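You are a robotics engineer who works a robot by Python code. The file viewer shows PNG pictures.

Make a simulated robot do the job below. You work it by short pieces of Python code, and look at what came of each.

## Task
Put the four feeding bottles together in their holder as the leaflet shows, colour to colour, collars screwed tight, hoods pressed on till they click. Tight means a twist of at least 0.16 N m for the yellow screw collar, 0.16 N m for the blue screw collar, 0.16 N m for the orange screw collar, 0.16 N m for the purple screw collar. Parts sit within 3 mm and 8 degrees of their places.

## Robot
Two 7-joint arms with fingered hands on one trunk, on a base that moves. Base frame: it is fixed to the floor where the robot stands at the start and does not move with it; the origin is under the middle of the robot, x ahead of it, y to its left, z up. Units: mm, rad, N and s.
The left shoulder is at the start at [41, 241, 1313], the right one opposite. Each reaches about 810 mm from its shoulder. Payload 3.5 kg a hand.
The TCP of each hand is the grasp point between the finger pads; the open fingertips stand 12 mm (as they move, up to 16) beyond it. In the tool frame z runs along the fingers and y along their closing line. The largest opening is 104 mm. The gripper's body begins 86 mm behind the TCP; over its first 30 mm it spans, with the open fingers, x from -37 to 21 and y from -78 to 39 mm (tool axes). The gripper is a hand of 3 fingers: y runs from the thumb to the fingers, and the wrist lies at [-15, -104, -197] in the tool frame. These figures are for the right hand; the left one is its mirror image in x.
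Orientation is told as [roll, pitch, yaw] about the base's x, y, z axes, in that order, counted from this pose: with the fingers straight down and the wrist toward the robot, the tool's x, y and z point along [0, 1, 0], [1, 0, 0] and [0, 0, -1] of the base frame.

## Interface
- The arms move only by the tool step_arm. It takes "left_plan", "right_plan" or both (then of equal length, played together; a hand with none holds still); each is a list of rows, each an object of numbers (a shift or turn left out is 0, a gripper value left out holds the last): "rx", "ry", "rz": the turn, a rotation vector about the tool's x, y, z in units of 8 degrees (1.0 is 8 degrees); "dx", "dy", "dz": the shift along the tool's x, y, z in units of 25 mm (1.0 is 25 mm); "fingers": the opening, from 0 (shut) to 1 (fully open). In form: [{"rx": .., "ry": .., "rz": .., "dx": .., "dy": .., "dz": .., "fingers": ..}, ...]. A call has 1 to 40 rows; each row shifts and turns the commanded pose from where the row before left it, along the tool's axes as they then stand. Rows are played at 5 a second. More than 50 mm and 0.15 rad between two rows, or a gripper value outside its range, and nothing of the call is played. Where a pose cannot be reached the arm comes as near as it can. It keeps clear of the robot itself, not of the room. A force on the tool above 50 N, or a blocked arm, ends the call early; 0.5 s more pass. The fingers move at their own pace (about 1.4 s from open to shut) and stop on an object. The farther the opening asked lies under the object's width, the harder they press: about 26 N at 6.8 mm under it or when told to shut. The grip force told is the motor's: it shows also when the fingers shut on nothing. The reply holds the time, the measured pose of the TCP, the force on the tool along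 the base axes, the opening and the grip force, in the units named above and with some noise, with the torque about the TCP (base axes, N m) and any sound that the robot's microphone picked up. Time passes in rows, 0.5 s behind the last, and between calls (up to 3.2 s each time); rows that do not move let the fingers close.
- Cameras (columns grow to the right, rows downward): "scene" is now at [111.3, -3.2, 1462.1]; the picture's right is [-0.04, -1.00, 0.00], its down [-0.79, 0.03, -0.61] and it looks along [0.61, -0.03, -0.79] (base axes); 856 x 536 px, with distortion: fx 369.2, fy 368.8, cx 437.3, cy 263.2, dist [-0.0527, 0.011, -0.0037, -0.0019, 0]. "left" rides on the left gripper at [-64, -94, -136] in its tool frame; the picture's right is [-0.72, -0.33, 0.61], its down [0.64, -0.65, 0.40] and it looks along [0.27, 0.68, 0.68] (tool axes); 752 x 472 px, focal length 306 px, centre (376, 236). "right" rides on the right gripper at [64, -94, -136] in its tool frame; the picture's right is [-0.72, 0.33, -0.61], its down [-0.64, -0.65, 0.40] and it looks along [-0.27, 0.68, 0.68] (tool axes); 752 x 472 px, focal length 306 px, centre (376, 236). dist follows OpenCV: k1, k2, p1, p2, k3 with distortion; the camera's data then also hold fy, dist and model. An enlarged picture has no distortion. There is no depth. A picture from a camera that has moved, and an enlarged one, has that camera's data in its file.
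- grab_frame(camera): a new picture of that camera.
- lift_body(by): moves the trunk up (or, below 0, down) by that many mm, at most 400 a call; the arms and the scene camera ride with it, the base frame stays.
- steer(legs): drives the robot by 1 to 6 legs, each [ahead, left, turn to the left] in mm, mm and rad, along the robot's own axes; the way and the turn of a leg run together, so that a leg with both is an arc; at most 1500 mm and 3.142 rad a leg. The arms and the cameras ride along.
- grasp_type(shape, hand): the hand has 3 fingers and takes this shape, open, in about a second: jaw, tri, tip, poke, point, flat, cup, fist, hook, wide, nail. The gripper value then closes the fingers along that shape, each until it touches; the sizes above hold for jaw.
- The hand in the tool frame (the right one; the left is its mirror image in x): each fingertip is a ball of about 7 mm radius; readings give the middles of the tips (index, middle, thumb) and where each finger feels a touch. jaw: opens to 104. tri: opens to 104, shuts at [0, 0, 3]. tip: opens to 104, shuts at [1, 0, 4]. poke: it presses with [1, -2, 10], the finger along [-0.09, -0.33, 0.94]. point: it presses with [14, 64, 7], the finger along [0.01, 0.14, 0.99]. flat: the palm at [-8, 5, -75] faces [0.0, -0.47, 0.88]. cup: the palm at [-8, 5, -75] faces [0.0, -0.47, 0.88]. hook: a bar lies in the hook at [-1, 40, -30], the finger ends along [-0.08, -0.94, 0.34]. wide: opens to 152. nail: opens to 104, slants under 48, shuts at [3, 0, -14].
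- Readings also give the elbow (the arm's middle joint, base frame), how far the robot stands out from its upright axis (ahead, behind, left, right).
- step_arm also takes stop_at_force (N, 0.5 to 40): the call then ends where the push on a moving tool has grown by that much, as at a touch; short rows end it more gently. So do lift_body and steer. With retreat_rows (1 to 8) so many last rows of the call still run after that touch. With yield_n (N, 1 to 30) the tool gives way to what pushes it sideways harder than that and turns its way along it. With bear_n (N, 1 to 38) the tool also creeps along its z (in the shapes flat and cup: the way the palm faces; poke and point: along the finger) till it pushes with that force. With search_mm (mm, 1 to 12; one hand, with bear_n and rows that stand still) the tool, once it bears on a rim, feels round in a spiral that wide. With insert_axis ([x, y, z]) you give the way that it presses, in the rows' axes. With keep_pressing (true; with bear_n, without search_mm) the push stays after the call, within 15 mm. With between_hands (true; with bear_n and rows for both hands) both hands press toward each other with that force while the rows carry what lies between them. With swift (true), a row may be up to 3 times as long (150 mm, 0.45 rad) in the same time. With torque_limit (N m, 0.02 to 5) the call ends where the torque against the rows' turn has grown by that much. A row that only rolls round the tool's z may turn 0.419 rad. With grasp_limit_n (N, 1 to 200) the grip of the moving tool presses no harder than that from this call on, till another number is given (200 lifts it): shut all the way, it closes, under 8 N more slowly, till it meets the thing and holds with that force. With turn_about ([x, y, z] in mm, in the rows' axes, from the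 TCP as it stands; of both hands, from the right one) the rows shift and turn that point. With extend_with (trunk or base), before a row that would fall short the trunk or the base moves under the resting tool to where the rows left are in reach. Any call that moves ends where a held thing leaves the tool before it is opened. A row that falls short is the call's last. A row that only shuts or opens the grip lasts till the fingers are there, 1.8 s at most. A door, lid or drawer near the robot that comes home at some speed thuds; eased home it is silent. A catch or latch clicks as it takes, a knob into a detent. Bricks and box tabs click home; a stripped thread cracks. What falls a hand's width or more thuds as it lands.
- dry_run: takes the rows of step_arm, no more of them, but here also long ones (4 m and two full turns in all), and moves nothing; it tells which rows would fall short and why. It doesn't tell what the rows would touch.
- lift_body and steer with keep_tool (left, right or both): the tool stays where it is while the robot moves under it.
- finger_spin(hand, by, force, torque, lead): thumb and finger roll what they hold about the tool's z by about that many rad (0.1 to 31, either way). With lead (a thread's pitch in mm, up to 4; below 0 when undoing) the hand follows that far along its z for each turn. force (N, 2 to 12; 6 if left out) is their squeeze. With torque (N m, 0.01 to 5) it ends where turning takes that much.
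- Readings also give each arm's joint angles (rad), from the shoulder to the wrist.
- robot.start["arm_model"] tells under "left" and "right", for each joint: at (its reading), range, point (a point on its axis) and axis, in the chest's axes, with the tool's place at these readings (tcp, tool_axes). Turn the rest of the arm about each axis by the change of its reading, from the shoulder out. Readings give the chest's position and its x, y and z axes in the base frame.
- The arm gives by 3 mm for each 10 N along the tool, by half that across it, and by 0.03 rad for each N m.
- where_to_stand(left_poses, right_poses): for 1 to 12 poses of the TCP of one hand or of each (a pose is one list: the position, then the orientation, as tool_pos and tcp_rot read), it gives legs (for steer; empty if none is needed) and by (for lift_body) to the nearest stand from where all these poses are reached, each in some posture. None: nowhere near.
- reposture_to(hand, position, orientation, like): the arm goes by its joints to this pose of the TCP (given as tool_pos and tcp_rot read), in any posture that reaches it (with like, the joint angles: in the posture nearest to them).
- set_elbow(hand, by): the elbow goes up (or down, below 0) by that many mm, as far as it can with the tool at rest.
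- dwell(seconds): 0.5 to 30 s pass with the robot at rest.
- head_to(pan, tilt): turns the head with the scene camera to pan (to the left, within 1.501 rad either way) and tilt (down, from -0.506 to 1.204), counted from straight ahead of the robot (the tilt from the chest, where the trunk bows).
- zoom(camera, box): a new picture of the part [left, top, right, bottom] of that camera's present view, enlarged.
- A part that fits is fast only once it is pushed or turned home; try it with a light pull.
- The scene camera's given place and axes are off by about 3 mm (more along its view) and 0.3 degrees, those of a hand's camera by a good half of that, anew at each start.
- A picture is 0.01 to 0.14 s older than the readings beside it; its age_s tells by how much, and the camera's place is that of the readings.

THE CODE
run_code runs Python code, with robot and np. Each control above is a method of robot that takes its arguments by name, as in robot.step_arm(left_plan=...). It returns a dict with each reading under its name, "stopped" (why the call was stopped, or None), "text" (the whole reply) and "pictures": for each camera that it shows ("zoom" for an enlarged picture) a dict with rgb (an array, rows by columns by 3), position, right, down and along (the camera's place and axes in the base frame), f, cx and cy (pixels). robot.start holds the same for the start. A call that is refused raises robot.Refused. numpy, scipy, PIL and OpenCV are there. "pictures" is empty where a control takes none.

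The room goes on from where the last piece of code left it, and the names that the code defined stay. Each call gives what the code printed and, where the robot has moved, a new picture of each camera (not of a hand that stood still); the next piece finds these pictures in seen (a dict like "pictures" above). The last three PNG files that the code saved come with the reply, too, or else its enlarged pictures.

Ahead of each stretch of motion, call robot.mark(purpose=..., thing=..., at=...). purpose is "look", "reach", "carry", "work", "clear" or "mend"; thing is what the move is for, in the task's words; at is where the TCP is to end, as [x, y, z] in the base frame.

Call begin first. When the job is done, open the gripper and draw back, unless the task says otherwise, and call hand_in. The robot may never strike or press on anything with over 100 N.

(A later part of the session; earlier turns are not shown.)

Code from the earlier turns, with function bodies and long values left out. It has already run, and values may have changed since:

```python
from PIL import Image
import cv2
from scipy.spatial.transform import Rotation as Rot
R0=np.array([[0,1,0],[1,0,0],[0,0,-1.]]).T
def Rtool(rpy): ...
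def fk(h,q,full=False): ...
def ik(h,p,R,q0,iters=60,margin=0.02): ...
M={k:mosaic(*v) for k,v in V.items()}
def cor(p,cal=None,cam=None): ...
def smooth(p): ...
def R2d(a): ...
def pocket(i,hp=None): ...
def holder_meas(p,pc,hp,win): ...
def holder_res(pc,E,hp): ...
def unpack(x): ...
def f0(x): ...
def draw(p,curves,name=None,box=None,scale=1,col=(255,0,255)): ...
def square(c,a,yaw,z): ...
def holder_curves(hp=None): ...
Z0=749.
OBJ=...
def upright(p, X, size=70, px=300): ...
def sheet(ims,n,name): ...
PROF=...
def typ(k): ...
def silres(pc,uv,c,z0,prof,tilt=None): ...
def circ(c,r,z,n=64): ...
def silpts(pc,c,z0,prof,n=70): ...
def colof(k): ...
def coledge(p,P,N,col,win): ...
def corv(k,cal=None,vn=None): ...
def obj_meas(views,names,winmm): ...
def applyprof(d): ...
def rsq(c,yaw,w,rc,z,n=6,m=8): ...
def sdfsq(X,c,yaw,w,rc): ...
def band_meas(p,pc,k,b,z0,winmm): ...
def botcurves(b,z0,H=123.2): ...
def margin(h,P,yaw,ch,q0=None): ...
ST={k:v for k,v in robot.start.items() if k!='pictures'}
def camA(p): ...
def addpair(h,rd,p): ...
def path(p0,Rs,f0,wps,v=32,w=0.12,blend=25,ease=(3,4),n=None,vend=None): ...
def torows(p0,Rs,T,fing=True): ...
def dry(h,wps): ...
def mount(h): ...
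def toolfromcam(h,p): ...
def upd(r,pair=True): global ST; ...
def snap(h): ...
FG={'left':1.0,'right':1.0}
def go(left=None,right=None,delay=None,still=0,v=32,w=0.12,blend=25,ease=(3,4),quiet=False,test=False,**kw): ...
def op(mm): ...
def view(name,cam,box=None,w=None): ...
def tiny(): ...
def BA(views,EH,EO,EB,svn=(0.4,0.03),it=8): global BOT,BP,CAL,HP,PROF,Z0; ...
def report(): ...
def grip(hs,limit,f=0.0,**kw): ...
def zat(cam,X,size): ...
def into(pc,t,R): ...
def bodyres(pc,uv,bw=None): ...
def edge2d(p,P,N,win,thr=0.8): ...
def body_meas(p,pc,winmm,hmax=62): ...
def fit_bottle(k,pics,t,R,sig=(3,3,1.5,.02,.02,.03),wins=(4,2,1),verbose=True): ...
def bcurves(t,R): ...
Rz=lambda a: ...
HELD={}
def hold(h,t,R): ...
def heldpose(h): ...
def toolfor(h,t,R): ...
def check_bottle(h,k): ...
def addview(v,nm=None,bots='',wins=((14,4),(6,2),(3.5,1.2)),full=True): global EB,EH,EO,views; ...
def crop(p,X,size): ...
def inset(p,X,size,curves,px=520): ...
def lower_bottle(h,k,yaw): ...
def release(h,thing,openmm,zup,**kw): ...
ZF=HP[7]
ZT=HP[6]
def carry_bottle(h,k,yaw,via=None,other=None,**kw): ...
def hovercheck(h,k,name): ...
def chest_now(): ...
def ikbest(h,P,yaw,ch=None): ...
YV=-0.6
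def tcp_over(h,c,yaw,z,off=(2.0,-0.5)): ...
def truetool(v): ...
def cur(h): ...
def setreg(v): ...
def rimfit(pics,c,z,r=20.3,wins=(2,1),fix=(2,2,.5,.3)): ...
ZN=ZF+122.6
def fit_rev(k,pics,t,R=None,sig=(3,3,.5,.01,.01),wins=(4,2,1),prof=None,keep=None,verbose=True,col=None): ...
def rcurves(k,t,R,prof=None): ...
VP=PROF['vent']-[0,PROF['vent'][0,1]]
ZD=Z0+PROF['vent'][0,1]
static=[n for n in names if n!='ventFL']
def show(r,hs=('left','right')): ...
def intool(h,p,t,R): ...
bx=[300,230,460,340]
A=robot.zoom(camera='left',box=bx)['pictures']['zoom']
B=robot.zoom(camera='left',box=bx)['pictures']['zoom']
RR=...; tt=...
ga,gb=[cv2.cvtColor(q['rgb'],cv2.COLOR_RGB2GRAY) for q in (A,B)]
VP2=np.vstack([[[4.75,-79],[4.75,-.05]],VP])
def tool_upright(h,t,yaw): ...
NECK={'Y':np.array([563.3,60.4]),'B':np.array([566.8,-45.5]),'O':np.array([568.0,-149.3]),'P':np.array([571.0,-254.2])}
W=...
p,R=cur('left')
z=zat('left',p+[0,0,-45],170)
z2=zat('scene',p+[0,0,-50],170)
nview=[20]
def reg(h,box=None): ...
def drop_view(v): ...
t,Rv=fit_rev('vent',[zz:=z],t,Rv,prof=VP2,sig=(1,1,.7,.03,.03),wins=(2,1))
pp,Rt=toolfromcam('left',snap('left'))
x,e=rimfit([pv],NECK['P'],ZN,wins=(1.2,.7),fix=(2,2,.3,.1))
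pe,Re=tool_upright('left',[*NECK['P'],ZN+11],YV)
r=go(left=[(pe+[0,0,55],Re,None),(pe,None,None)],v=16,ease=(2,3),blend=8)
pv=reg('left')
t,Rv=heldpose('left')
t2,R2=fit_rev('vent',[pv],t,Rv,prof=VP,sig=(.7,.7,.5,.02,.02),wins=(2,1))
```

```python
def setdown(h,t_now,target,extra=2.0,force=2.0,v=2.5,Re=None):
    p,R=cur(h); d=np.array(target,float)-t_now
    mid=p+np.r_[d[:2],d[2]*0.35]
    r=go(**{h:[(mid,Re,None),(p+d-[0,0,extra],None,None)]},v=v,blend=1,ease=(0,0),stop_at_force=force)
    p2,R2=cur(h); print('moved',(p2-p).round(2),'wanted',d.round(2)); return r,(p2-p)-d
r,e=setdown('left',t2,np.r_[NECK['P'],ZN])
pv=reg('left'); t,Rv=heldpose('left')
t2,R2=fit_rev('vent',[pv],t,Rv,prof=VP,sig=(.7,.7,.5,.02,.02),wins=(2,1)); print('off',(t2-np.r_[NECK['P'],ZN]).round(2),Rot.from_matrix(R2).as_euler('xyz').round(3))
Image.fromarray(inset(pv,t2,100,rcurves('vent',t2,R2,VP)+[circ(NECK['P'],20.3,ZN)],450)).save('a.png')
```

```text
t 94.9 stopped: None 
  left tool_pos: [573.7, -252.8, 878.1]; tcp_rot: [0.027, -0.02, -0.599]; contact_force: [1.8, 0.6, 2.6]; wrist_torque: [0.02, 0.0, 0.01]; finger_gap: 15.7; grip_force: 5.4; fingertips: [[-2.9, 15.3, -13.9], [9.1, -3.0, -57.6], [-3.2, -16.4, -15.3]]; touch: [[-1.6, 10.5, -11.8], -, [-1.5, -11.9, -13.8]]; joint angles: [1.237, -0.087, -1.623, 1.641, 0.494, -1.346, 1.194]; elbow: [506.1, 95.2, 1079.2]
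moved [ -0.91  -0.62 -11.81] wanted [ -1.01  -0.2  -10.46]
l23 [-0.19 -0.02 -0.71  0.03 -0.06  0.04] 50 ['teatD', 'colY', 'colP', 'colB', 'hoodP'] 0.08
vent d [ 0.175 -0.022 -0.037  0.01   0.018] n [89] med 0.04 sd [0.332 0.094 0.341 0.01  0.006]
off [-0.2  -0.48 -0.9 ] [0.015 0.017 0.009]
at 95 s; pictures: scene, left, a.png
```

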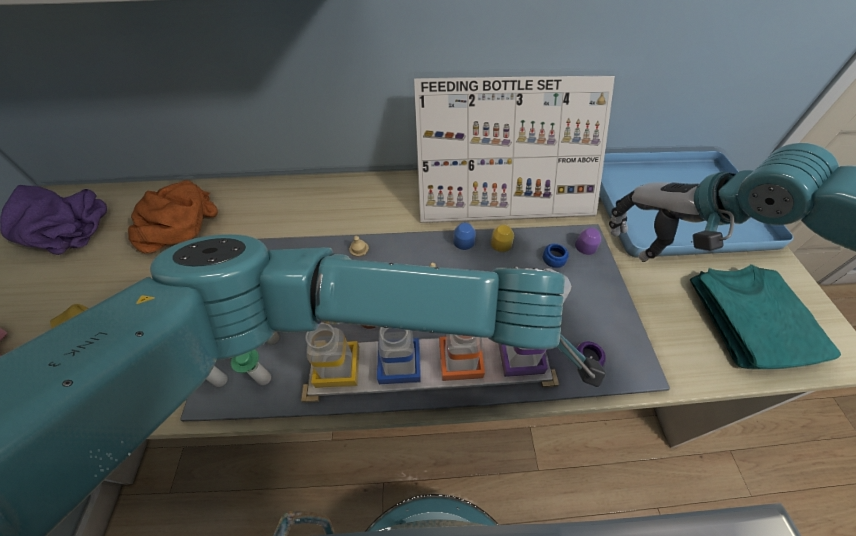

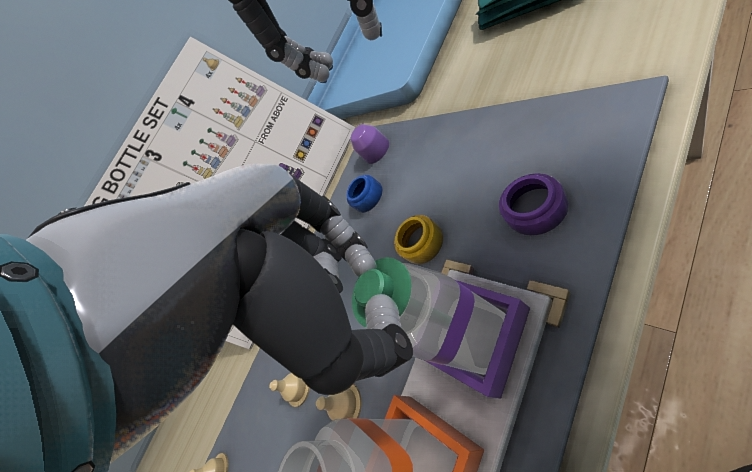

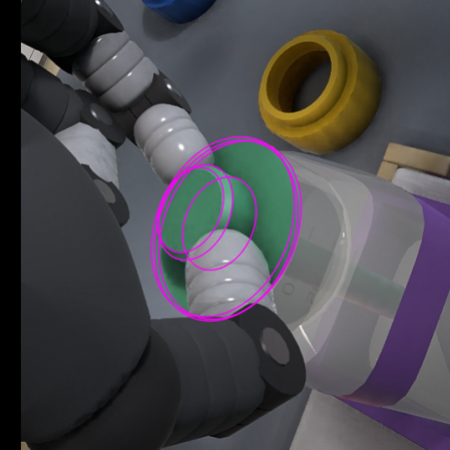

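```python
def letgo(h,thing,openmm,up,first=1.0):
    p,R=cur(h); robot.mark(purpose='clear',thing=thing,at=(p+[0,0,up]).round().tolist())
    f=op(openmm); T=[(p+[0,0,first],R,f)]+path(p+[0,0,first],R,f,[(p+[0,0,up],None,None)],v=20,ease=(2,0))
    rows=torows(p,R,T,False); rows=[{'fingers':f}]+rows
    r=robot.step_arm(**{h+'_plan':rows}); upd(r); FG[h]=f; show(r,[h]); return r
def pick_vent(k,via):
    pg=tcp_over('left',OBJ[k],YV,ZD+2.5-6.2,off=(-2.5,-0.8))
    robot.mark(purpose='reach',thing='green vent',at=pg.round().tolist())
    r=go(left=via+[(pg+[0,0,55],YV,None),(pg+[0,0,17],None,None)],v=38,blend=18,ease=(2,5),quiet=True)
    pv=reg('left'); t,_=fit_rev(k,[pv],np.r_[OBJ[k],ZD],prof=VP,sig=(1,1,.2,.01,.01),wins=(2,1))
    pg=tcp_over('left',t[:2],YV,ZD+2.5-6.2,off=(-2.5,-0.8)); print('hover err',(cur('left')[0]-pg).round(1))
    r=go(left=[(pg+[0,0,10],YV,None),(pg-[0,0,4],None,None)],v=4,blend=2,ease=(0,0),stop_at_force=1.5)
    e=cur('left')[0]-pg; print('touch err',e.round(1))
    if abs(e[2])>2: return False
    r=robot.step_arm(left_plan=[{'fingers':0.}],grasp_limit_n=5,bear_n=2); upd(r); FG['left']=0.; show(r,['left'])
    if k in static: static.remove(k)
    p,R=cur('left'); HELD['left']=(np.array([-2.4,-.8,-3.8]),R.T); return True
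def fit_held(h,k,prof,size=100,sig=(1,1,.7,.04,.04),wins=(3,2,1),name=None):
    pp,Rt=toolfromcam(h,snap(h)); t,Rv=pp+Rt@HELD[h][0],Rt@HELD[h][1]
    zz=zat(h,t+[0,0,prof[:,1].mean()],size); t,Rv=fit_rev(k,[zz],t,Rv,prof=prof,sig=sig,wins=wins); HELD[h]=(Rt.T@(t-pp),Rt.T@Rv)
    print('in tool',HELD[h][0].round(2),'tilt',Rv[:2,2].round(3))
    im=inset(zz,t+[0,0,prof[:,1].mean()],size,rcurves(k,t,Rv,prof),400)
    if name: Image.fromarray(im).save(name)
    return im
r=letgo('left','green vent',25,34)
pv=reg('left'); t,_=fit_rev('vent',[pv],np.r_[NECK['P'],ZN],prof=VP,sig=(2,2,.3,.02,.02)); VENT={'P':t}; print(t)
ok=pick_vent('ventNL',[([575,100,918],None,None)])
if ok: fit_held('left','vent',VP,name='a.png')
```

```text
t 97.0 stopped: None 
  left tool_pos: [572.6, -252.4, 911.7]; tcp_rot: [0.027, -0.018, -0.597]; contact_force: [0.2, 0.3, 0.1]; wrist_torque: [-0.02, -0.03, 0.02]; finger_gap: 24.7; grip_force: 0.0; fingertips: [[-2.2, 18.3, -14.3], [8.5, -3.8, -47.2], [-2.2, -20.1, -15.1]]; joint angles: [1.281, -0.089, -1.564, 1.691, 0.546, -1.414, 1.176]; elbow: [517.0, 93.5, 1092.0]
l24 [ 1.23 -0.74 -0.6   0.02  0.03  0.02] 51 ['teatC', 'teatD', 'colY', 'colP', 'colB', 'hoodP'] 0.09
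vent d [-0.644 -0.207 -0.095  0.006  0.01 ] n [91] med 0.04 sd [0.218 0.093 0.285 0.012 0.007]
[ 570.35622297 -254.40748795  882.92588903]
l25 [ 1.15 -0.52 -0.63  0.02 -0.04  0.04] 41 ['teatB', 'teatC', 'colO', 'hoodO', 'ventFR', 'ventNR', 'ventNL'] 0.13
ventNL d [-0.085 -0.04  -0.002  0.     0.001] n [80] med 0.04 sd [0.169 0.097 0.193 0.008 0.006]
hover err [ 0.9  0.2 15.8]
t 102.7 stopped: stopped in row 5 (left hand): the force on the tool changed by as much as was asked; the commanded pose now lies on the row's line, as far along as the tool got 
  left tool_pos: [551.6, 264.1, 824.2]; tcp_rot: [-0.003, 0.004, -0.602]; contact_force: [0.5, 0.0, 0.9]; wrist_torque: [0.02, -0.02, 0.01]; finger_gap: 24.7; grip_force: 0.1; fingertips: [[-2.2, 18.3, -14.3], [8.5, -3.8, -47.2], [-2.2, -20.1, -15.1]]; joint angles: [1.096, 1.511, -1.663, 2.033, 1.124, -0.346, 0.094]; elbow: [278.6, 449.4, 1184.8]
touch err [ 0.2 -0.6 -0.3]
t 104.2 stopped: None 
  left tool_pos: [551.9, 263.7, 824.3]; tcp_rot: [-0.003, 0.004, -0.602]; contact_force: [0.6, 0.1, 1.8]; wrist_torque: [-0.04, 0.0, -0.01]; finger_gap: 15.3; grip_force: 5.2; fingertips: [[-3.3, 14.8, -12.8], [9.6, -4.1, -54.6], [-2.3, -15.8, -15.4]]; touch: [[-2.5, 10.0, -11.6], -, [-1.7, -11.4, -14.3]]; joint angles: [1.096, 1.51, -1.663, 2.033, 1.122, -0.346, 0.096]; elbow: [278.6, 449.4, 1184.8]
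vent d [-0.177 -0.195  0.106  0.032  0.024] n [76] med 0.04 sd [0.419 0.12  0.446 0.014 0.009]
in tool [-2.66 -0.84 -3.9 ] tilt [ 0.024 -0.032]
at 104 s; pictures: scene, left, a.png
```

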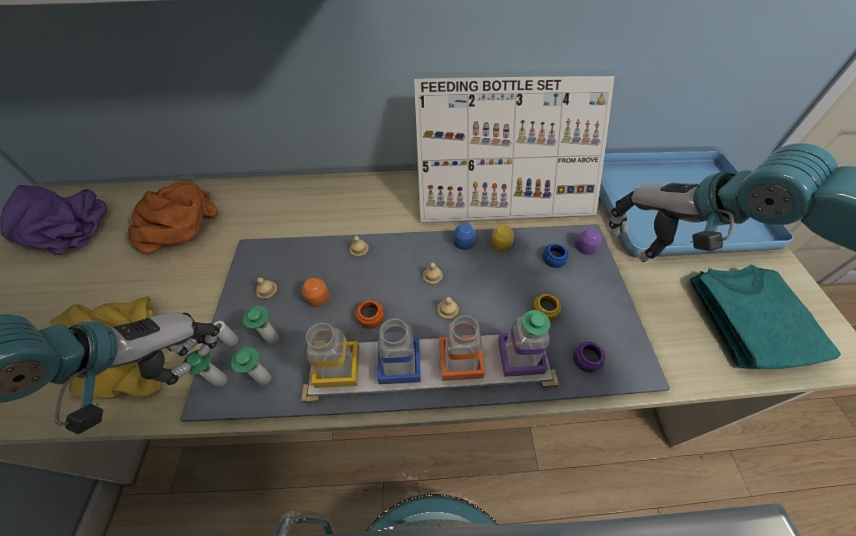

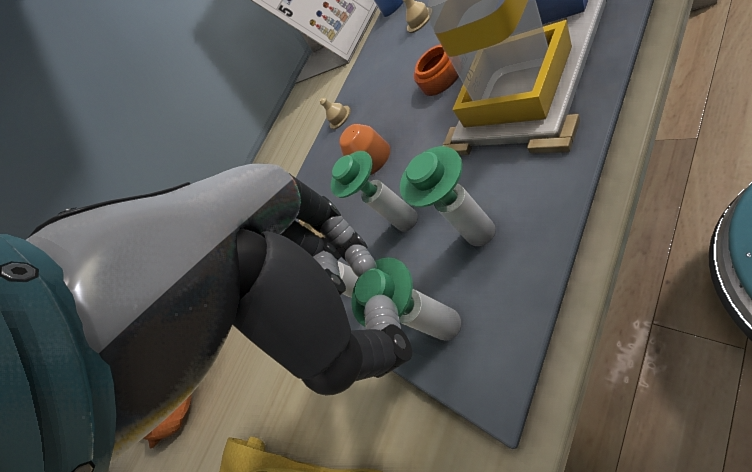

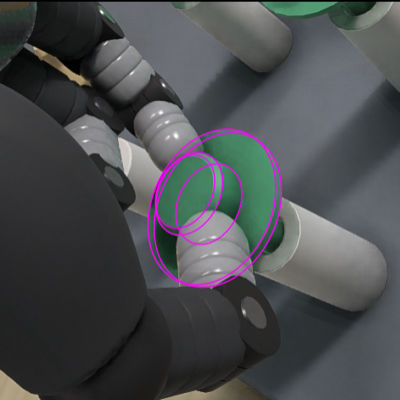

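```python
def goseg(h,segs,quiet=False,test=False,**kw):
    p0,R0_=cur(h); p,R,f=p0,R0_,FG[h]; T=[]; fing=False
    for wps,o in segs:
        T+=path(p,R,f,wps,**o); p,R,f=T[-1]; fing|=any(x[2] is not None for x in wps)
    rows=torows(p0,R0_,T,fing)
    if test: print(len(rows),robot.dry_run(**{h+'_plan':rows[:40]})['text']); return T
    for i in range(0,len(rows),40):
        r=robot.step_arm(**{h+'_plan':rows[i:i+40]},**kw); upd(r)
        if r['stopped']: break
    FG[h]=f
    if not quiet or r['stopped']: show(r,[h])
    return r
def place_vent(k):
    robot.mark(purpose='carry',thing='green vent',at=[*NECK[k].round(),round(ZN-4)])
    p,R=cur('left'); pe,Re=tool_upright('left',[*NECK[k],ZN+11],YV); zt=ZN+101
    d=pe[:2]-p[:2]; d/=np.linalg.norm(d)
    r=goseg('left',[([(p+[0,0,58],None,None)],dict(v=12,ease=(1,0))),
        ([(p+[0,0,115],None,None),([*(p[:2]+d*35),zt],None,None),([*pe[:2],zt],Re,None),([*pe[:2],ZN+62],None,None)],dict(v=32,ease=(2,1),blend=16)),
        ([(pe,None,None)],dict(v=16,ease=(0,3)))])
    if r['stopped']: return False
    im=fit_held('left','vent',VP); pv=reg('left'); t,Rv=heldpose('left')
    x,e=rimfit([pv],NECK[k],ZN,wins=(1,.7),fix=(.5,.5,.1,.1))
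    print('off',(t-np.r_[NECK[k],ZN]).round(2),'rim',x.round(1))
    if np.linalg.norm(t[:2]-NECK[k])>4 or np.linalg.norm(Rv[:2,2])>0.1: return False
    r,e=setdown('left',t,np.r_[NECK[k],ZN],Re=tool_upright('left',t,YV)[1] if np.linalg.norm(Rv[:2,2])>0.035 else None)
    im=fit_held('left','vent',VP,name='a.png'); pv=reg('left'); t,Rv=heldpose('left'); e=t-np.r_[NECK[k],ZN]; print('seated off',e.round(2))
    return np.linalg.norm(e[:2])<1.6 and e[2]<0.8
ok=place_vent('O'); print(ok)
```

```text
t 110.3 stopped: None 
  left tool_pos: [570.9, -147.2, 887.8]; tcp_rot: [-0.012, -0.032, -0.597]; contact_force: [-0.8, 0.6, 0.0]; wrist_torque: [-0.02, -0.03, 0.04]; finger_gap: 15.0; grip_force: 5.3; fingertips: [[-3.3, 14.8, -12.8], [8.6, -2.8, -56.5], [-2.3, -15.8, -15.4]]; touch: [[-2.5, 9.5, -12.8], -, [-3.3, -10.2, -14.7]]; joint angles: [1.244, 0.29, -1.611, 2.026, 0.489, -1.328, 1.21]; elbow: [511.0, 208.4, 1081.8]
vent d [-0.051 -0.103 -0.266 -0.007  0.018] n [82] med 0.05 sd [0.416 0.106 0.436 0.011 0.008]
in tool [-2.77 -0.83 -3.64] tilt [0.016 0.003]
l26 [ 0.6  -0.21 -1.51 -0.01  0.11  0.02] 86 ['colP', 'colB', 'hoodY', 'hoodP'] 0.08
off [0.08 0.51 8.28] rim [ 567.4 -149.1  883.    20.3]
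t 111.6 stopped: None 
  left tool_pos: [568.7, -146.7, 878.5]; tcp_rot: [-0.013, -0.035, -0.6]; contact_force: [-0.1, -0.4, 1.9]; wrist_torque: [0.01, 0.01, 0.0]; finger_gap: 15.1; grip_force: 5.1; fingertips: [[-3.3, 14.8, -12.8], [8.6, -2.8, -56.5], [-2.3, -15.8, -15.4]]; touch: [[-3.2, 9.8, -13.3], -, [-3.8, -10.3, -12.8]]; joint angles: [1.225, 0.29, -1.621, 2.014, 0.464, -1.312, 1.211]; elbow: [509.1, 208.4, 1073.2]
moved [-0.93 -0.27 -9.69] wanted [-0.08 -0.51 -8.28]
vent d [ 0.045 -0.015  0.096  0.017 -0.   ] n [89] med 0.04 sd [0.404 0.101 0.426 0.011 0.007]
in tool [-2.76 -0.78 -3.73] tilt [ 0.017 -0.01 ]
l27 [-0.3   0.13 -1.09 -0.06  0.01  0.12] 85 ['colP', 'colB', 'hoodY', 'hoodP'] 0.08
seated off [-0.68  0.23 -1.04]
True
at 112 s; pictures: scene, left, a.png
```

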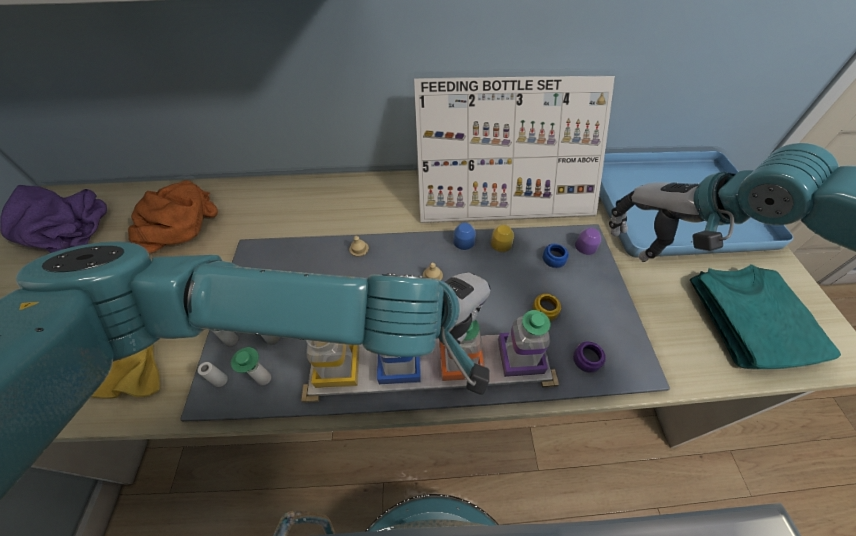

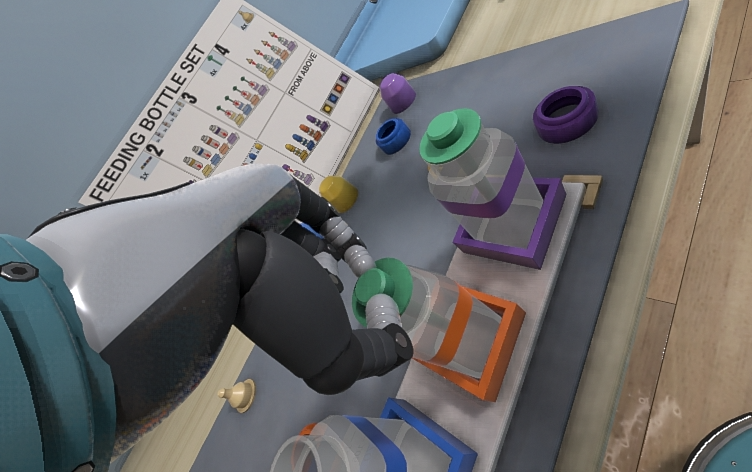

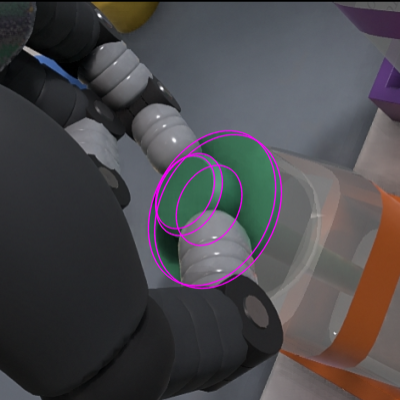

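```python
def after_vent(k):
    r=letgo('left','green vent',25,34)
    pv=reg('left'); t,_=fit_rev('vent',[pv],np.r_[NECK[k],ZN],prof=VP,sig=(2,2,.3,.02,.02)); VENT[k]=t; print(k,t)
after_vent('O')
ok=pick_vent('ventFR',[([600,95,918],None,None)])
if ok:
    fit_held('left','vent',VP); ok=place_vent('B')
print(ok)
```

```text
t 113.7 stopped: None 
  left tool_pos: [569.9, -146.7, 912.0]; tcp_rot: [-0.013, -0.035, -0.6]; contact_force: [0.0, -1.0, -0.4]; wrist_torque: [0.0, -0.01, 0.01]; finger_gap: 24.8; grip_force: 0.0; fingertips: [[-1.7, 20.2, -12.4], [9.1, -3.9, -48.0], [-1.4, -21.0, -14.7]]; joint angles: [1.272, 0.288, -1.566, 2.065, 0.539, -1.379, 1.199]; elbow: [516.2, 208.1, 1091.4]
l28 [ 0.13 -0.56 -0.25  0.01 -0.08  0.  ] 86 ['teatC', 'colO', 'colP', 'colB', 'hoodY', 'hoodP'] 0.1
vent d [-1.082  0.301 -0.076  0.004  0.01 ] n [88] med 0.04 sd [0.211 0.094 0.286 0.012 0.007]
O [ 566.91811066 -148.99930836  882.94436431]
l29 [-0.17  0.29 -0.77 -0.07 -0.07  0.06] 46 ['teatA', 'teatB', 'teatC', 'colO', 'hoodO', 'hoodB', 'ventFR', 'ventNR'] 0.12
ventFR d [-0.062 -0.049  0.01  -0.     0.001] n [83] med 0.04 sd [0.166 0.093 0.192 0.008 0.005]
hover err [ 0.2 -0.5 15.8]
t 118.6 stopped: stopped in row 5 (left hand): the force on the tool changed by as much as was asked; the commanded pose now lies on the row's line, as far along as the tool got 
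  left tool_pos: [628.9, 190.6, 823.8]; tcp_rot: [-0.001, 0.002, -0.599]; contact_force: [0.3, -0.2, 0.6]; wrist_torque: [-0.03, 0.02, -0.01]; finger_gap: 25.0; grip_force: 0.0; fingertips: [[-1.7, 20.2, -12.4], [9.2, -3.9, -47.0], [-1.4, -21.0, -14.7]]; touch: [[-5.9, 16.1, -5.6], -, -]; joint angles: [1.234, 1.204, -1.682, 1.918, 0.956, -0.511, 0.386]; elbow: [363.5, 425.2, 1148.7]
touch err [ 0.2  0.2 -0.3]
t 120.1 stopped: None 
  left tool_pos: [629.8, 189.5, 824.3]; tcp_rot: [0.001, 0.0, -0.599]; contact_force: [0.2, 0.4, 4.4]; wrist_torque: [0.0, -0.01, 0.01]; finger_gap: 16.3; grip_force: 5.3; fingertips: [[-2.5, 14.9, -14.6], [9.8, -4.3, -54.8], [-2.5, -16.3, -14.6]]; touch: [[-3.0, 10.2, -10.6], -, [-2.2, -11.4, -13.4]]; joint angles: [1.23, 1.203, -1.682, 1.915, 0.953, -0.506, 0.386]; elbow: [364.1, 421.2, 1150.4]
vent d [-0.008 -0.541  0.498  0.038  0.017] n [78] med 0.05 sd [0.42  0.115 0.449 0.013 0.009]
in tool [-2.85 -0.5  -4.3 ] tilt [ 0.017 -0.038]
t 125.2 stopped: None 
  left tool_pos: [567.4, -43.7, 887.5]; tcp_rot: [-0.024, -0.033, -0.604]; contact_force: [-0.5, 0.2, -0.6]; wrist_torque: [-0.02, -0.04, -0.01]; finger_gap: 15.3; grip_force: 5.0; fingertips: [[-3.3, 14.2, -13.0], [9.2, -4.3, -55.8], [-2.5, -16.3, -14.6]]; touch: [[-2.8, 9.7, -14.5], -, [-2.2, -9.9, -14.0]]; joint angles: [1.3, 0.667, -1.672, 2.258, 0.506, -1.166, 1.173]; elbow: [475.3, 314.2, 1112.1]
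vent d [-0.374  0.047 -0.454 -0.004  0.019] n [81] med 0.05 sd [0.418 0.113 0.443 0.012 0.008]
in tool [-3.01 -0.85 -3.85] tilt [0.021 0.003]
l30 [-0.62  0.52 -0.48  0.02  0.03  0.04] 117 ['teatC', 'teatD', 'colY', 'colP', 'colB', 'hoodO', 'hoodB', 'hoodY'] 0.1
off [-1.56  1.11  9.21] rim [566.2 -45.3 883.   20.3]
t 127.1 stopped: stopped in row 5 (left hand): the force on the tool changed by as much as was asked; the commanded pose now lies on the row's line, as far along as the tool got 
  left tool_pos: [568.9, -44.8, 877.3]; tcp_rot: [-0.024, -0.033, -0.604]; contact_force: [0.7, -0.5, -0.1]; wrist_torque: [0.01, -0.02, 0.02]; finger_gap: 15.3; grip_force: 5.0; fingertips: [[-3.3, 14.2, -13.0], [9.2, -4.3, -55.8], [-2.5, -16.3, -14.6]]; touch: [[-2.7, 10.1, -13.2], -, [-1.4, -10.2, -12.9]]; joint angles: [1.278, 0.66, -1.681, 2.234, 0.48, -1.15, 1.171]; elbow: [476.2, 312.9, 1105.6]
moved [  1.36  -1.67 -11.18] wanted [ 1.56 -1.11 -9.21]
vent d [ 0.279  0.123  0.073  0.019 -0.001] n [89] med 0.04 sd [0.412 0.108 0.44  0.011 0.007]
in tool [-2.76 -0.69 -3.93] tilt [ 0.021 -0.013]
l31 [-0.49 -0.48 -0.77 -0.06 -0.03  0.06] 114 ['teatC', 'teatD', 'colY', 'colP', 'colB', 'hoodB', 'hoodY'] 0.11
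seated off [ 0.14  0.32 -0.99]
True
at 127 s; pictures: scene, left, a.png
```

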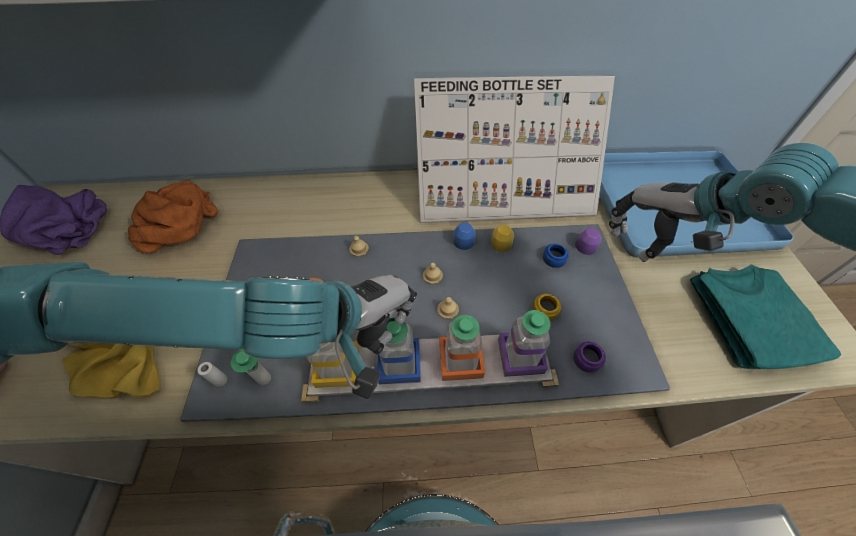

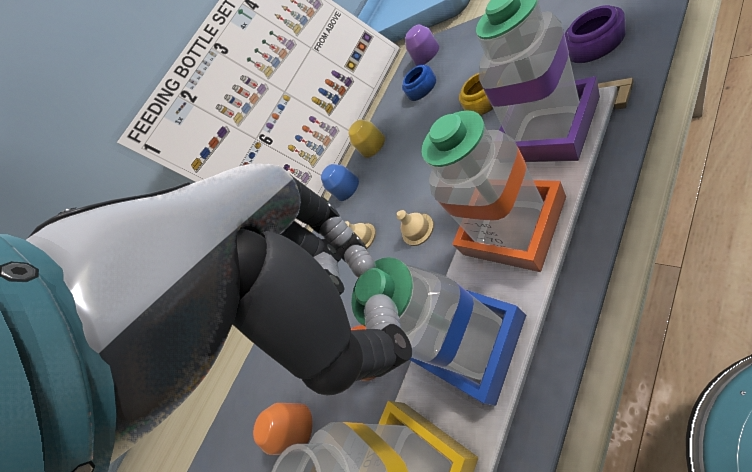

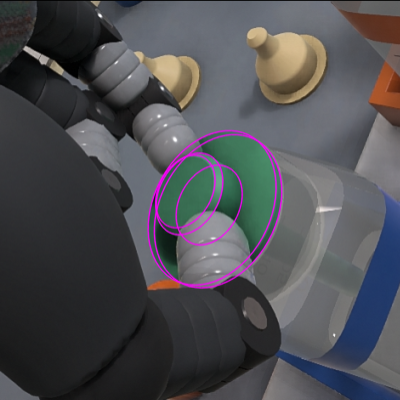

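```python
after_vent('B')
ok=pick_vent('ventNR',[([556,135,916],None,None)])
if ok:
    fit_held('left','vent',VP); ok=place_vent('Y')
print(ok)
```

```text
t 129.2 stopped: None 
  left tool_pos: [567.9, -43.6, 912.4]; tcp_rot: [-0.024, -0.033, -0.604]; contact_force: [-0.1, -1.0, -0.1]; wrist_torque: [-0.02, 0.02, -0.03]; finger_gap: 24.9; grip_force: 0.1; fingertips: [[-3.2, 20.2, -13.1], [8.2, -4.1, -48.7], [-3.3, -21.4, -15.2]]; joint angles: [1.339, 0.668, -1.628, 2.292, 0.578, -1.208, 1.159]; elbow: [479.0, 315.1, 1122.5]
l32 [-0.19 -0.38 -0.27 -0.01 -0.01  0.03] 119 ['teatC', 'teatD', 'colY', 'colP', 'colB', 'hoodO', 'hoodB', 'hoodY'] 0.1
vent d [-0.646  0.577 -0.065  0.004  0.012] n [86] med 0.04 sd [0.21  0.096 0.288 0.012 0.007]
B [566.15399614 -44.92283426 882.95593369]
l33 [ 1.67  0.94 -1.53  0.05  0.03 -0.01] 64 ['teatB', 'teatC', 'teatD', 'colO', 'hoodO', 'hoodB', 'hoodY', 'ventNR'] 0.13
ventNR d [-0.091  0.04   0.012  0.     0.   ] n [85] med 0.04 sd [0.165 0.093 0.191 0.008 0.005]
hover err [-0.8  0.9 16.7]
t 133.6 stopped: stopped in row 6 (left hand): the force on the tool changed by as much as was asked; the commanded pose now lies on the row's line, as far along as the tool got 
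  left tool_pos: [554.4, 189.6, 823.5]; tcp_rot: [0.001, 0.006, -0.598]; contact_force: [0.0, 0.4, 0.1]; wrist_torque: [-0.02, 0.0, -0.01]; finger_gap: 25.0; grip_force: 0.1; fingertips: [[-2.1, 20.3, -14.4], [8.2, -4.1, -48.7], [-1.9, -20.3, -15.9]]; joint angles: [1.166, 1.361, -1.747, 2.164, 0.623, -0.511, 0.658]; elbow: [316.7, 439.4, 1163.0]
touch err [ 1.2  0.2 -0.5]
t 135.2 stopped: None 
  left tool_pos: [555.9, 189.4, 823.3]; tcp_rot: [-0.001, 0.001, -0.598]; contact_force: [0.5, 0.3, 5.1]; wrist_torque: [0.0, 0.03, 0.02]; finger_gap: 16.4; grip_force: 4.6; fingertips: [[-2.6, 14.1, -14.5], [9.3, -3.3, -55.9], [-3.5, -15.9, -15.6]]; touch: [[-3.6, 10.2, -11.3], -, [-2.1, -12.2, -11.7]]; joint angles: [1.164, 1.358, -1.745, 2.161, 0.618, -0.51, 0.663]; elbow: [317.9, 442.0, 1162.3]
vent d [-0.047 -0.727  0.376  0.046  0.038] n [78] med 0.05 sd [0.425 0.127 0.452 0.014 0.009]
in tool [-3.03 -0.43 -4.18] tilt [ 0.038 -0.046]
t 139.7 stopped: None 
  left tool_pos: [566.3, 61.6, 889.4]; tcp_rot: [-0.013, -0.051, -0.596]; contact_force: [0.1, -0.3, 0.1]; wrist_torque: [0.01, 0.0, -0.01]; finger_gap: 15.3; grip_force: 5.0; fingertips: [[-2.6, 14.1, -14.5], [9.6, -3.3, -56.9], [-3.9, -17.2, -14.5]]; touch: [[-3.3, 9.8, -13.4], -, [-2.9, -10.4, -14.4]]; joint angles: [1.241, 1.066, -1.642, 2.361, 0.518, -0.93, 0.983]; elbow: [393.4, 399.3, 1138.2]
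vent d [-0.819 -0.169 -0.182 -0.015 -0.014] n [80] med 0.06 sd [0.44  0.117 0.447 0.012 0.008]
in tool [-3.62 -1.02 -4.02] tilt [-0.015  0.009]
l34 [-0.21  0.51  0.22  0.02  0.04  0.09] 120 ['teatA', 'teatC', 'colO', 'colB', 'hoodB', 'hoodY'] 0.14
off [-1.37 -0.86  9.57] rim [563.   60.6 883.   20.5]
t 141.4 stopped: stopped in row 5 (left hand): the force on the tool changed by as much as was asked; the commanded pose now lies on the row's line, as far along as the tool got 
  left tool_pos: [566.7, 62.3, 877.9]; tcp_rot: [-0.012, -0.049, -0.597]; contact_force: [0.7, -0.7, 0.9]; wrist_torque: [0.0, 0.03, 0.0]; finger_gap: 15.4; grip_force: 5.1; fingertips: [[-2.6, 14.1, -14.5], [9.6, -3.3, -56.9], [-3.3, -15.6, -15.4]]; touch: [[-2.9, 9.9, -13.4], -, [-3.3, -11.4, -13.7]]; joint angles: [1.216, 1.058, -1.646, 2.337, 0.492, -0.913, 0.984]; elbow: [392.9, 399.4, 1133.4]
moved [  1.32   1.01 -10.51] wanted [ 1.37  0.86 -9.57]
vent d [0.332 0.379 0.059 0.01  0.019] n [90] med 0.05 sd [0.421 0.107 0.433 0.011 0.007]
in tool [-3.13 -0.96 -4.08] tilt [0.006 0.   ]
l35 [ 0.05 -0.92  0.18 -0.   -0.04  0.11] 118 ['teatC', 'colO', 'colB', 'hoodB', 'hoodY'] 0.12
seated off [ 0.23  0.25 -0.32]
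True
at 141 s; pictures: scene, left, a.png
```

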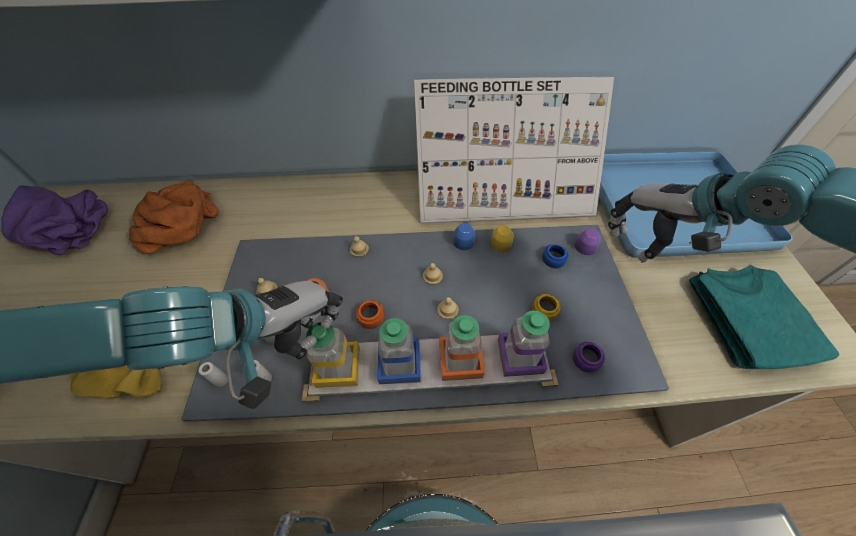

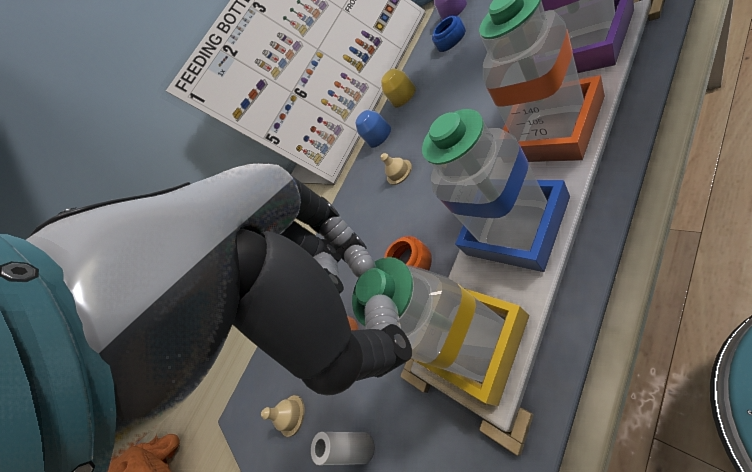

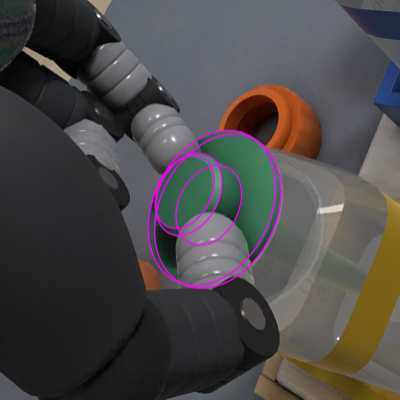

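```python
after_vent('Y')
def cyl(a,b,r,n=3):
    a=np.array(a,float);b=np.array(b,float);d=(b-a)/np.linalg.norm(b-a); u=np.cross(d,[1,0,0.1]);u/=np.linalg.norm(u);w=np.cross(d,u);th=np.linspace(0,2*np.pi,40)
    return [a+(b-a)*s+r*(np.outer(np.cos(th),u)+np.outer(np.sin(th),w)) for s in np.linspace(0,1,n)]
def handcurves(h):
    sg=1 if h=='right' else -1; W0=np.array([-15*sg,-104,-197.]); ax=np.array([0,.602,.799])
    C=cyl(W0+ax*30,W0+ax*75,35,4)+[np.array([W0,W0+ax*150])]
    c=np.array([64*sg,-94,-136.]); C+=cyl(c,c-mount(h)[1][:,2]*25,18,2)
    p,R=cur(h); return [x@R.T+p for x in C]
ims=[]
for h in ('right','left'):
    p,R=cur(h); z=zat('scene',p+R@[0,-60,-110],230); ims.append(draw(z,handcurves(h)))
Image.fromarray(ims[0]).save('a.png'); Image.fromarray(ims[1]).save('b.png')
```

```text
t 143.4 stopped: None 
  left tool_pos: [566.2, 62.0, 912.0]; tcp_rot: [-0.013, -0.051, -0.599]; contact_force: [0.7, 0.3, -0.1]; wrist_torque: [0.0, 0.01, 0.0]; finger_gap: 24.8; grip_force: 0.0; fingertips: [[-2.9, 20.0, -13.1], [9.0, -4.0, -48.6], [-1.7, -19.6, -14.6]]; joint angles: [1.286, 1.084, -1.606, 2.398, 0.604, -0.967, 0.955]; elbow: [393.0, 404.6, 1145.3]
l36 [ 0.11 -0.71 -0.34  0.02 -0.08  0.14] 125 ['teatA', 'teatC', 'colO', 'colB', 'hoodB', 'hoodY'] 0.12
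vent d [ 0.203 -0.002 -0.022 -0.002  0.012] n [90] med 0.04 sd [0.215 0.095 0.285 0.011 0.007]
Y [563.50308231  60.39783272 882.99851188]
at 143 s; pictures: scene, left, a.png, b.png
```

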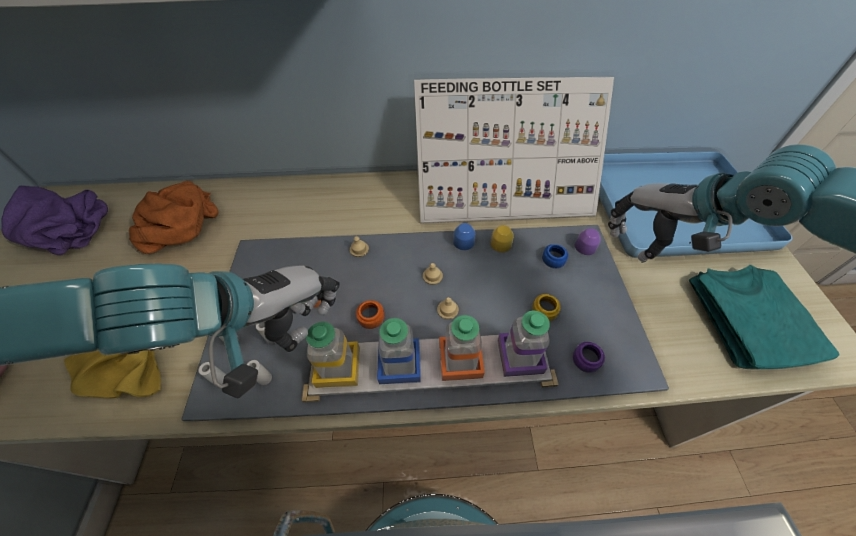

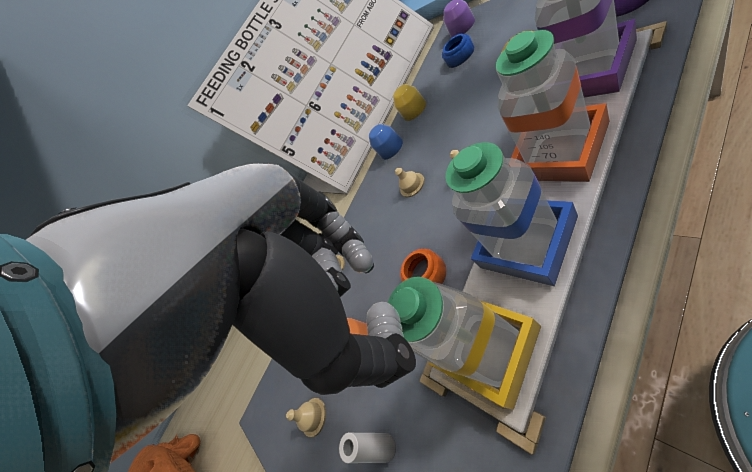

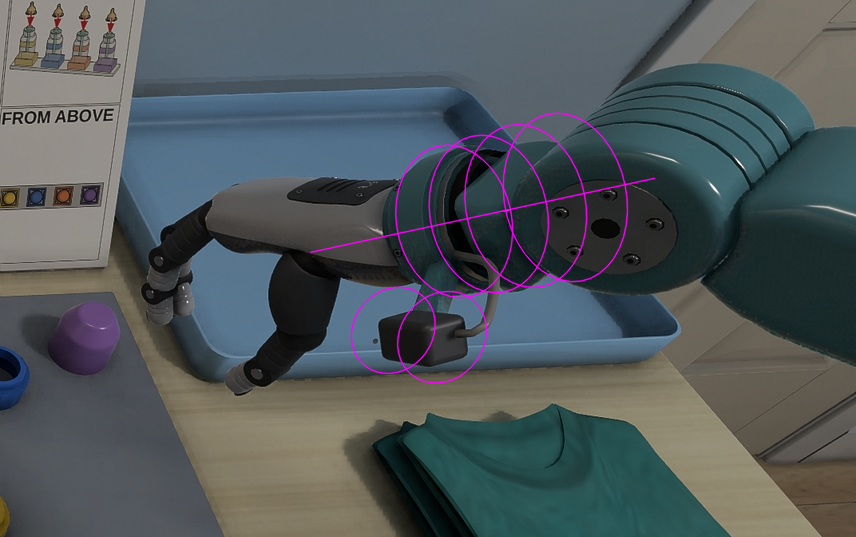

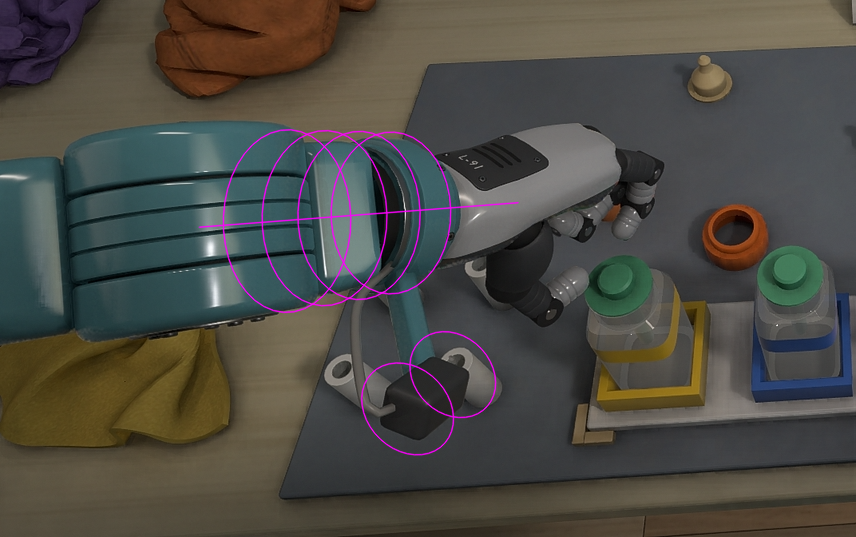

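```python
def seg(a,b,r0,r1=None,n=None):
    a=np.array(a,float);b=np.array(b,float); r1=r0 if r1 is None else r1; n=n or int(np.linalg.norm(b-a)/8)+2
    s=np.linspace(0,1,n)[:,None]; return np.c_[a+(b-a)*s,r0+(r1-r0)*s]
def handspheres(h,gap=50):
    W0=np.array([-15,-104,-197.]); ax=np.array([0,.602,.799]); c=np.array([64,-94,-136.])-14*np.array([-.27,.68,.68]); g=gap/2+7
    u=np.array([1.,0,0]); w=np.cross(ax,u); ring=[np.r_[W0+ax*s+27*(np.cos(a)*u+np.sin(a)*w),9] for s in (30,42,54,66,74) for a in np.linspace(0,2*np.pi,20,endpoint=False)]
    P={'wrist':np.array([np.r_[W0-5*ax,51]]),'cuff':np.array(ring),'cam':np.vstack([[np.r_[c,21]],seg(W0+ax*65,c,9),seg(c+[0,-12,-18],W0+ax*45+[30,-15,-10],6)]),
       'palm':np.vstack([seg(W0+ax*90,[-8,15,-85],29,26)]),'thumb':np.vstack([seg([0,-40,-90],[0,-g-17,-45],21,15),seg([0,-g-17,-45],[0,-g-18,-15],13,11),seg([0,-g-14,-15],[0,-g,3],9)]),
       'fing':np.vstack([seg([x,28,-72],[x,g+16,-32],11) for x in (7,-11)]+[seg([x,g+16,-32],[x,g,4],9.5) for x in (7,-11)])}
    if h=='left':
        for k in P: P[k]=P[k]*[-1,1,1,1]
    return P
TOPS={k:'vent' for k in 'YBOP'}
def obstacles(skip=()):
    O=[]  # name, centre, radius, z0, z1
    for k in 'YBOP':
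        if k in skip: continue
        c=NECK[k]; O+=[(k,c,45,Z0,ZT),(k,c,32,Z0,ZF+100),(k,c,20.5,Z0,ZN+2.6),(k,c,10.5,Z0,ZN+12)]
        if TOPS[k]!='vent': O+=[(k,c,20.5,Z0,ZN+5.2),(k,c,15,Z0,ZN+21),(k,c,7.5,Z0,ZN+42.5)]
        if TOPS[k] in('col','hood'): O+=[(k,c,25.5,Z0,ZN+12)]
        if TOPS[k]=='hood': O+=[(k,c,24,Z0,ZN+55)]
    for k in static:
        if k in skip: continue
        for r_,hh in PROF[typ(k)][1:]: O.append((k,OBJ[k],r_,Z0,Z0+hh))
    for c in ([626.7,189.2],[625.1,264.2],[551.7,187.6],[550.1,262.6]): O.append(('stand',np.array(c),11.5,Z0,Z0+63))
    return O
def sph_clear(Sp,O):
    best=(1e9,None)
    for n,c,r_,z0,z1 in O:
        dr=np.linalg.norm(Sp[:,:2]-c,axis=1)-r_; dz=Sp[:,2]-z1
        d=(np.hypot(np.maximum(dr,0),np.maximum(dz,0))+np.minimum(np.maximum(dr,dz),0)-Sp[:,3]).min()
        if d<best[0]: best=(d,n)
    # leaflet, taken as a wall
    m=(Sp[:,1]<-50)&(Sp[:,1]>-530)&(Sp[:,2]<1100)
    if m.any():
        d=(915+0.2*(Sp[m,2]-748)-Sp[m,0]-Sp[m,3]).min()
        if d<best[0]: best=(d,'leaflet')
    return best
def clear(h,p,R,gap=50,skip=(),q=None):
    O=obstacles(skip); out={}
    for k,Sp in handspheres(h,gap).items():
        out[k]=sph_clear(np.c_[Sp[:,:3]@R.T+p,Sp[:,3]],O)
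    if q is not None:
        c,Rc=chest_now(); _,_,P,_=fk(h,q,True); P=P@Rc.T+c; out['fore']=sph_clear(seg(P[3],P[5],50,46),O)
    return out
def simpath(h,T,gap=50,skip=(),q=None,verbose=True):
    c,Rc=chest_now(); q=np.array(ST[h+'_joint angles']) if q is None else q; worst={}; emax=0
    for p,R,f in T:
        q,e=ik(h,Rc.T@(p-c),Rc.T@R,q,iters=15,margin=0.0); emax=max(emax,e)
        for k,v in clear(h,p,R,gap,skip,q).items():
            if k not in worst or v[0]<worst[k][0]: worst[k]=v
    el=Rc@fk(h,q,True)[2][3]+c
    if verbose: print(h,'ik err',round(emax,1),'elbow',el.round(),'q',q.round(2),{k:(round(v[0]),v[1]) for k,v in worst.items()})
    return q,worst,emax
for nm,z,h,ysx in [('teatD',747.5,'right',(-.9,-.6,-.3,0,.3,.6,.9,1.2,1.5)),('teatD',747.5,'left',(.6,.3,0,-.3,-.6,-.9,-1.2,-1.5)),('teatC',747.5,'right',(0,.3,.6,.9)),('teatB',747.5,'left',(0,-.3,-.6)),('teatA',747.5,'left',(0,-.3,-.6))]:
    for y in ysx:
        q,e=ikbest(h,[*OBJ[nm],z],y); o=clear(h,np.r_[OBJ[nm],z],Rtool([0,0,y]),35,(nm,),q); print(nm,h,y,round(e),{k:(round(v[0]),v[1]) for k,v in o.items() if v[0]<30})
print(ST['chest position'],ST['chest axes']); tiny()
```

```text
teatD right -0.9 0 {'wrist': (8, 'B'), 'cuff': (13, 'B'), 'palm': (21, 'O'), 'fore': (11, 'B')}
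teatD right -0.6 0 {'wrist': (12, 'B'), 'cuff': (5, 'O'), 'cam': (27, 'B'), 'palm': (8, 'O'), 'thumb': (25, 'O'), 'fore': (15, 'B')}
teatD right -0.3 0 {'wrist': (7, 'O'), 'cuff': (-6, 'O'), 'cam': (-7, 'B'), 'palm': (1, 'O'), 'thumb': (16, 'O'), 'fing': (28, 'teatC'), 'fore': (7, 'O')}
teatD right 0 0 {'wrist': (2, 'O'), 'cuff': (-10, 'O'), 'cam': (-13, 'B'), 'palm': (1, 'O'), 'thumb': (11, 'O'), 'fing': (23, 'teatC'), 'fore': (4, 'O')}
teatD right 0.3 0 {'wrist': (7, 'O'), 'cuff': (-3, 'O'), 'cam': (0, 'O'), 'palm': (9, 'O'), 'thumb': (11, 'O'), 'fing': (23, 'teatC'), 'fore': (9, 'O')}
teatD right 0.6 0 {'wrist': (18, 'P'), 'cuff': (15, 'O'), 'cam': (-14, 'O'), 'palm': (21, 'O'), 'thumb': (17, 'O'), 'fing': (22, 'teatC'), 'fore': (17, 'P')}
teatD right 0.9 0 {'wrist': (20, 'P'), 'cam': (-12, 'O'), 'thumb': (26, 'O'), 'fing': (25, 'teatC'), 'fore': (22, 'P')}
teatD right 1.2 0 {'cam': (8, 'P')}
teatD right 1.5 0 {'cam': (-2, 'P')}
teatD left 0.6 0 {'wrist': (8, 'O'), 'cuff': (-6, 'O'), 'cam': (18, 'P'), 'palm': (1, 'O'), 'thumb': (17, 'O'), 'fing': (23, 'teatC'), 'fore': (8, 'O')}
teatD left 0.3 0 {'wrist': (2, 'O'), 'cuff': (-10, 'O'), 'cam': (-3, 'P'), 'palm': (1, 'O'), 'thumb': (11, 'O'), 'fing': (24, 'teatC'), 'fore': (4, 'O')}
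teatD left 0 0 {'wrist': (6, 'O'), 'cuff': (-4, 'O'), 'cam': (1, 'O'), 'palm': (8, 'O'), 'thumb': (11, 'O'), 'fing': (22, 'teatC'), 'fore': (8, 'O')}
teatD left -0.3 0 {'wrist': (13, 'B'), 'cuff': (13, 'O'), 'cam': (-14, 'O'), 'palm': (20, 'O'), 'thumb': (16, 'O'), 'fing': (25, 'teatC'), 'fore': (12, 'B')}
teatD left -0.6 0 {'wrist': (8, 'B'), 'cuff': (14, 'B'), 'cam': (-13, 'O'), 'thumb': (25, 'O'), 'fore': (10, 'B')}
teatD left -0.9 0 {'wrist': (19, 'B'), 'cuff': (25, 'B'), 'cam': (10, 'B'), 'fore': (22, 'B')}
teatD left -1.2 0 {'cam': (-14, 'B')}
teatD left -1.5 0 {'cam': (-3, 'B')}
teatC right 0 0 {'thumb': (18, 'teatD')}
teatC right 0.3 0 {'thumb': (14, 'teatD')}
teatC right 0.6 0 {'thumb': (17, 'teatD')}
teatC right 0.9 0 {'thumb': (26, 'teatD')}
teatB left 0 0 {}
teatB left -0.3 0 {}
teatB left -0.6 1 {}
teatA left 0 0 {}
teatA left -0.3 0 {}
teatA left -0.6 0 {}
[220.9, -91.2, 1217.2] [[0.993, 0.0, -0.1185], [0.0, 1.0, 0.0], [0.1185, 0.0, 0.993]]
at 143 s; pictures: t.png
```

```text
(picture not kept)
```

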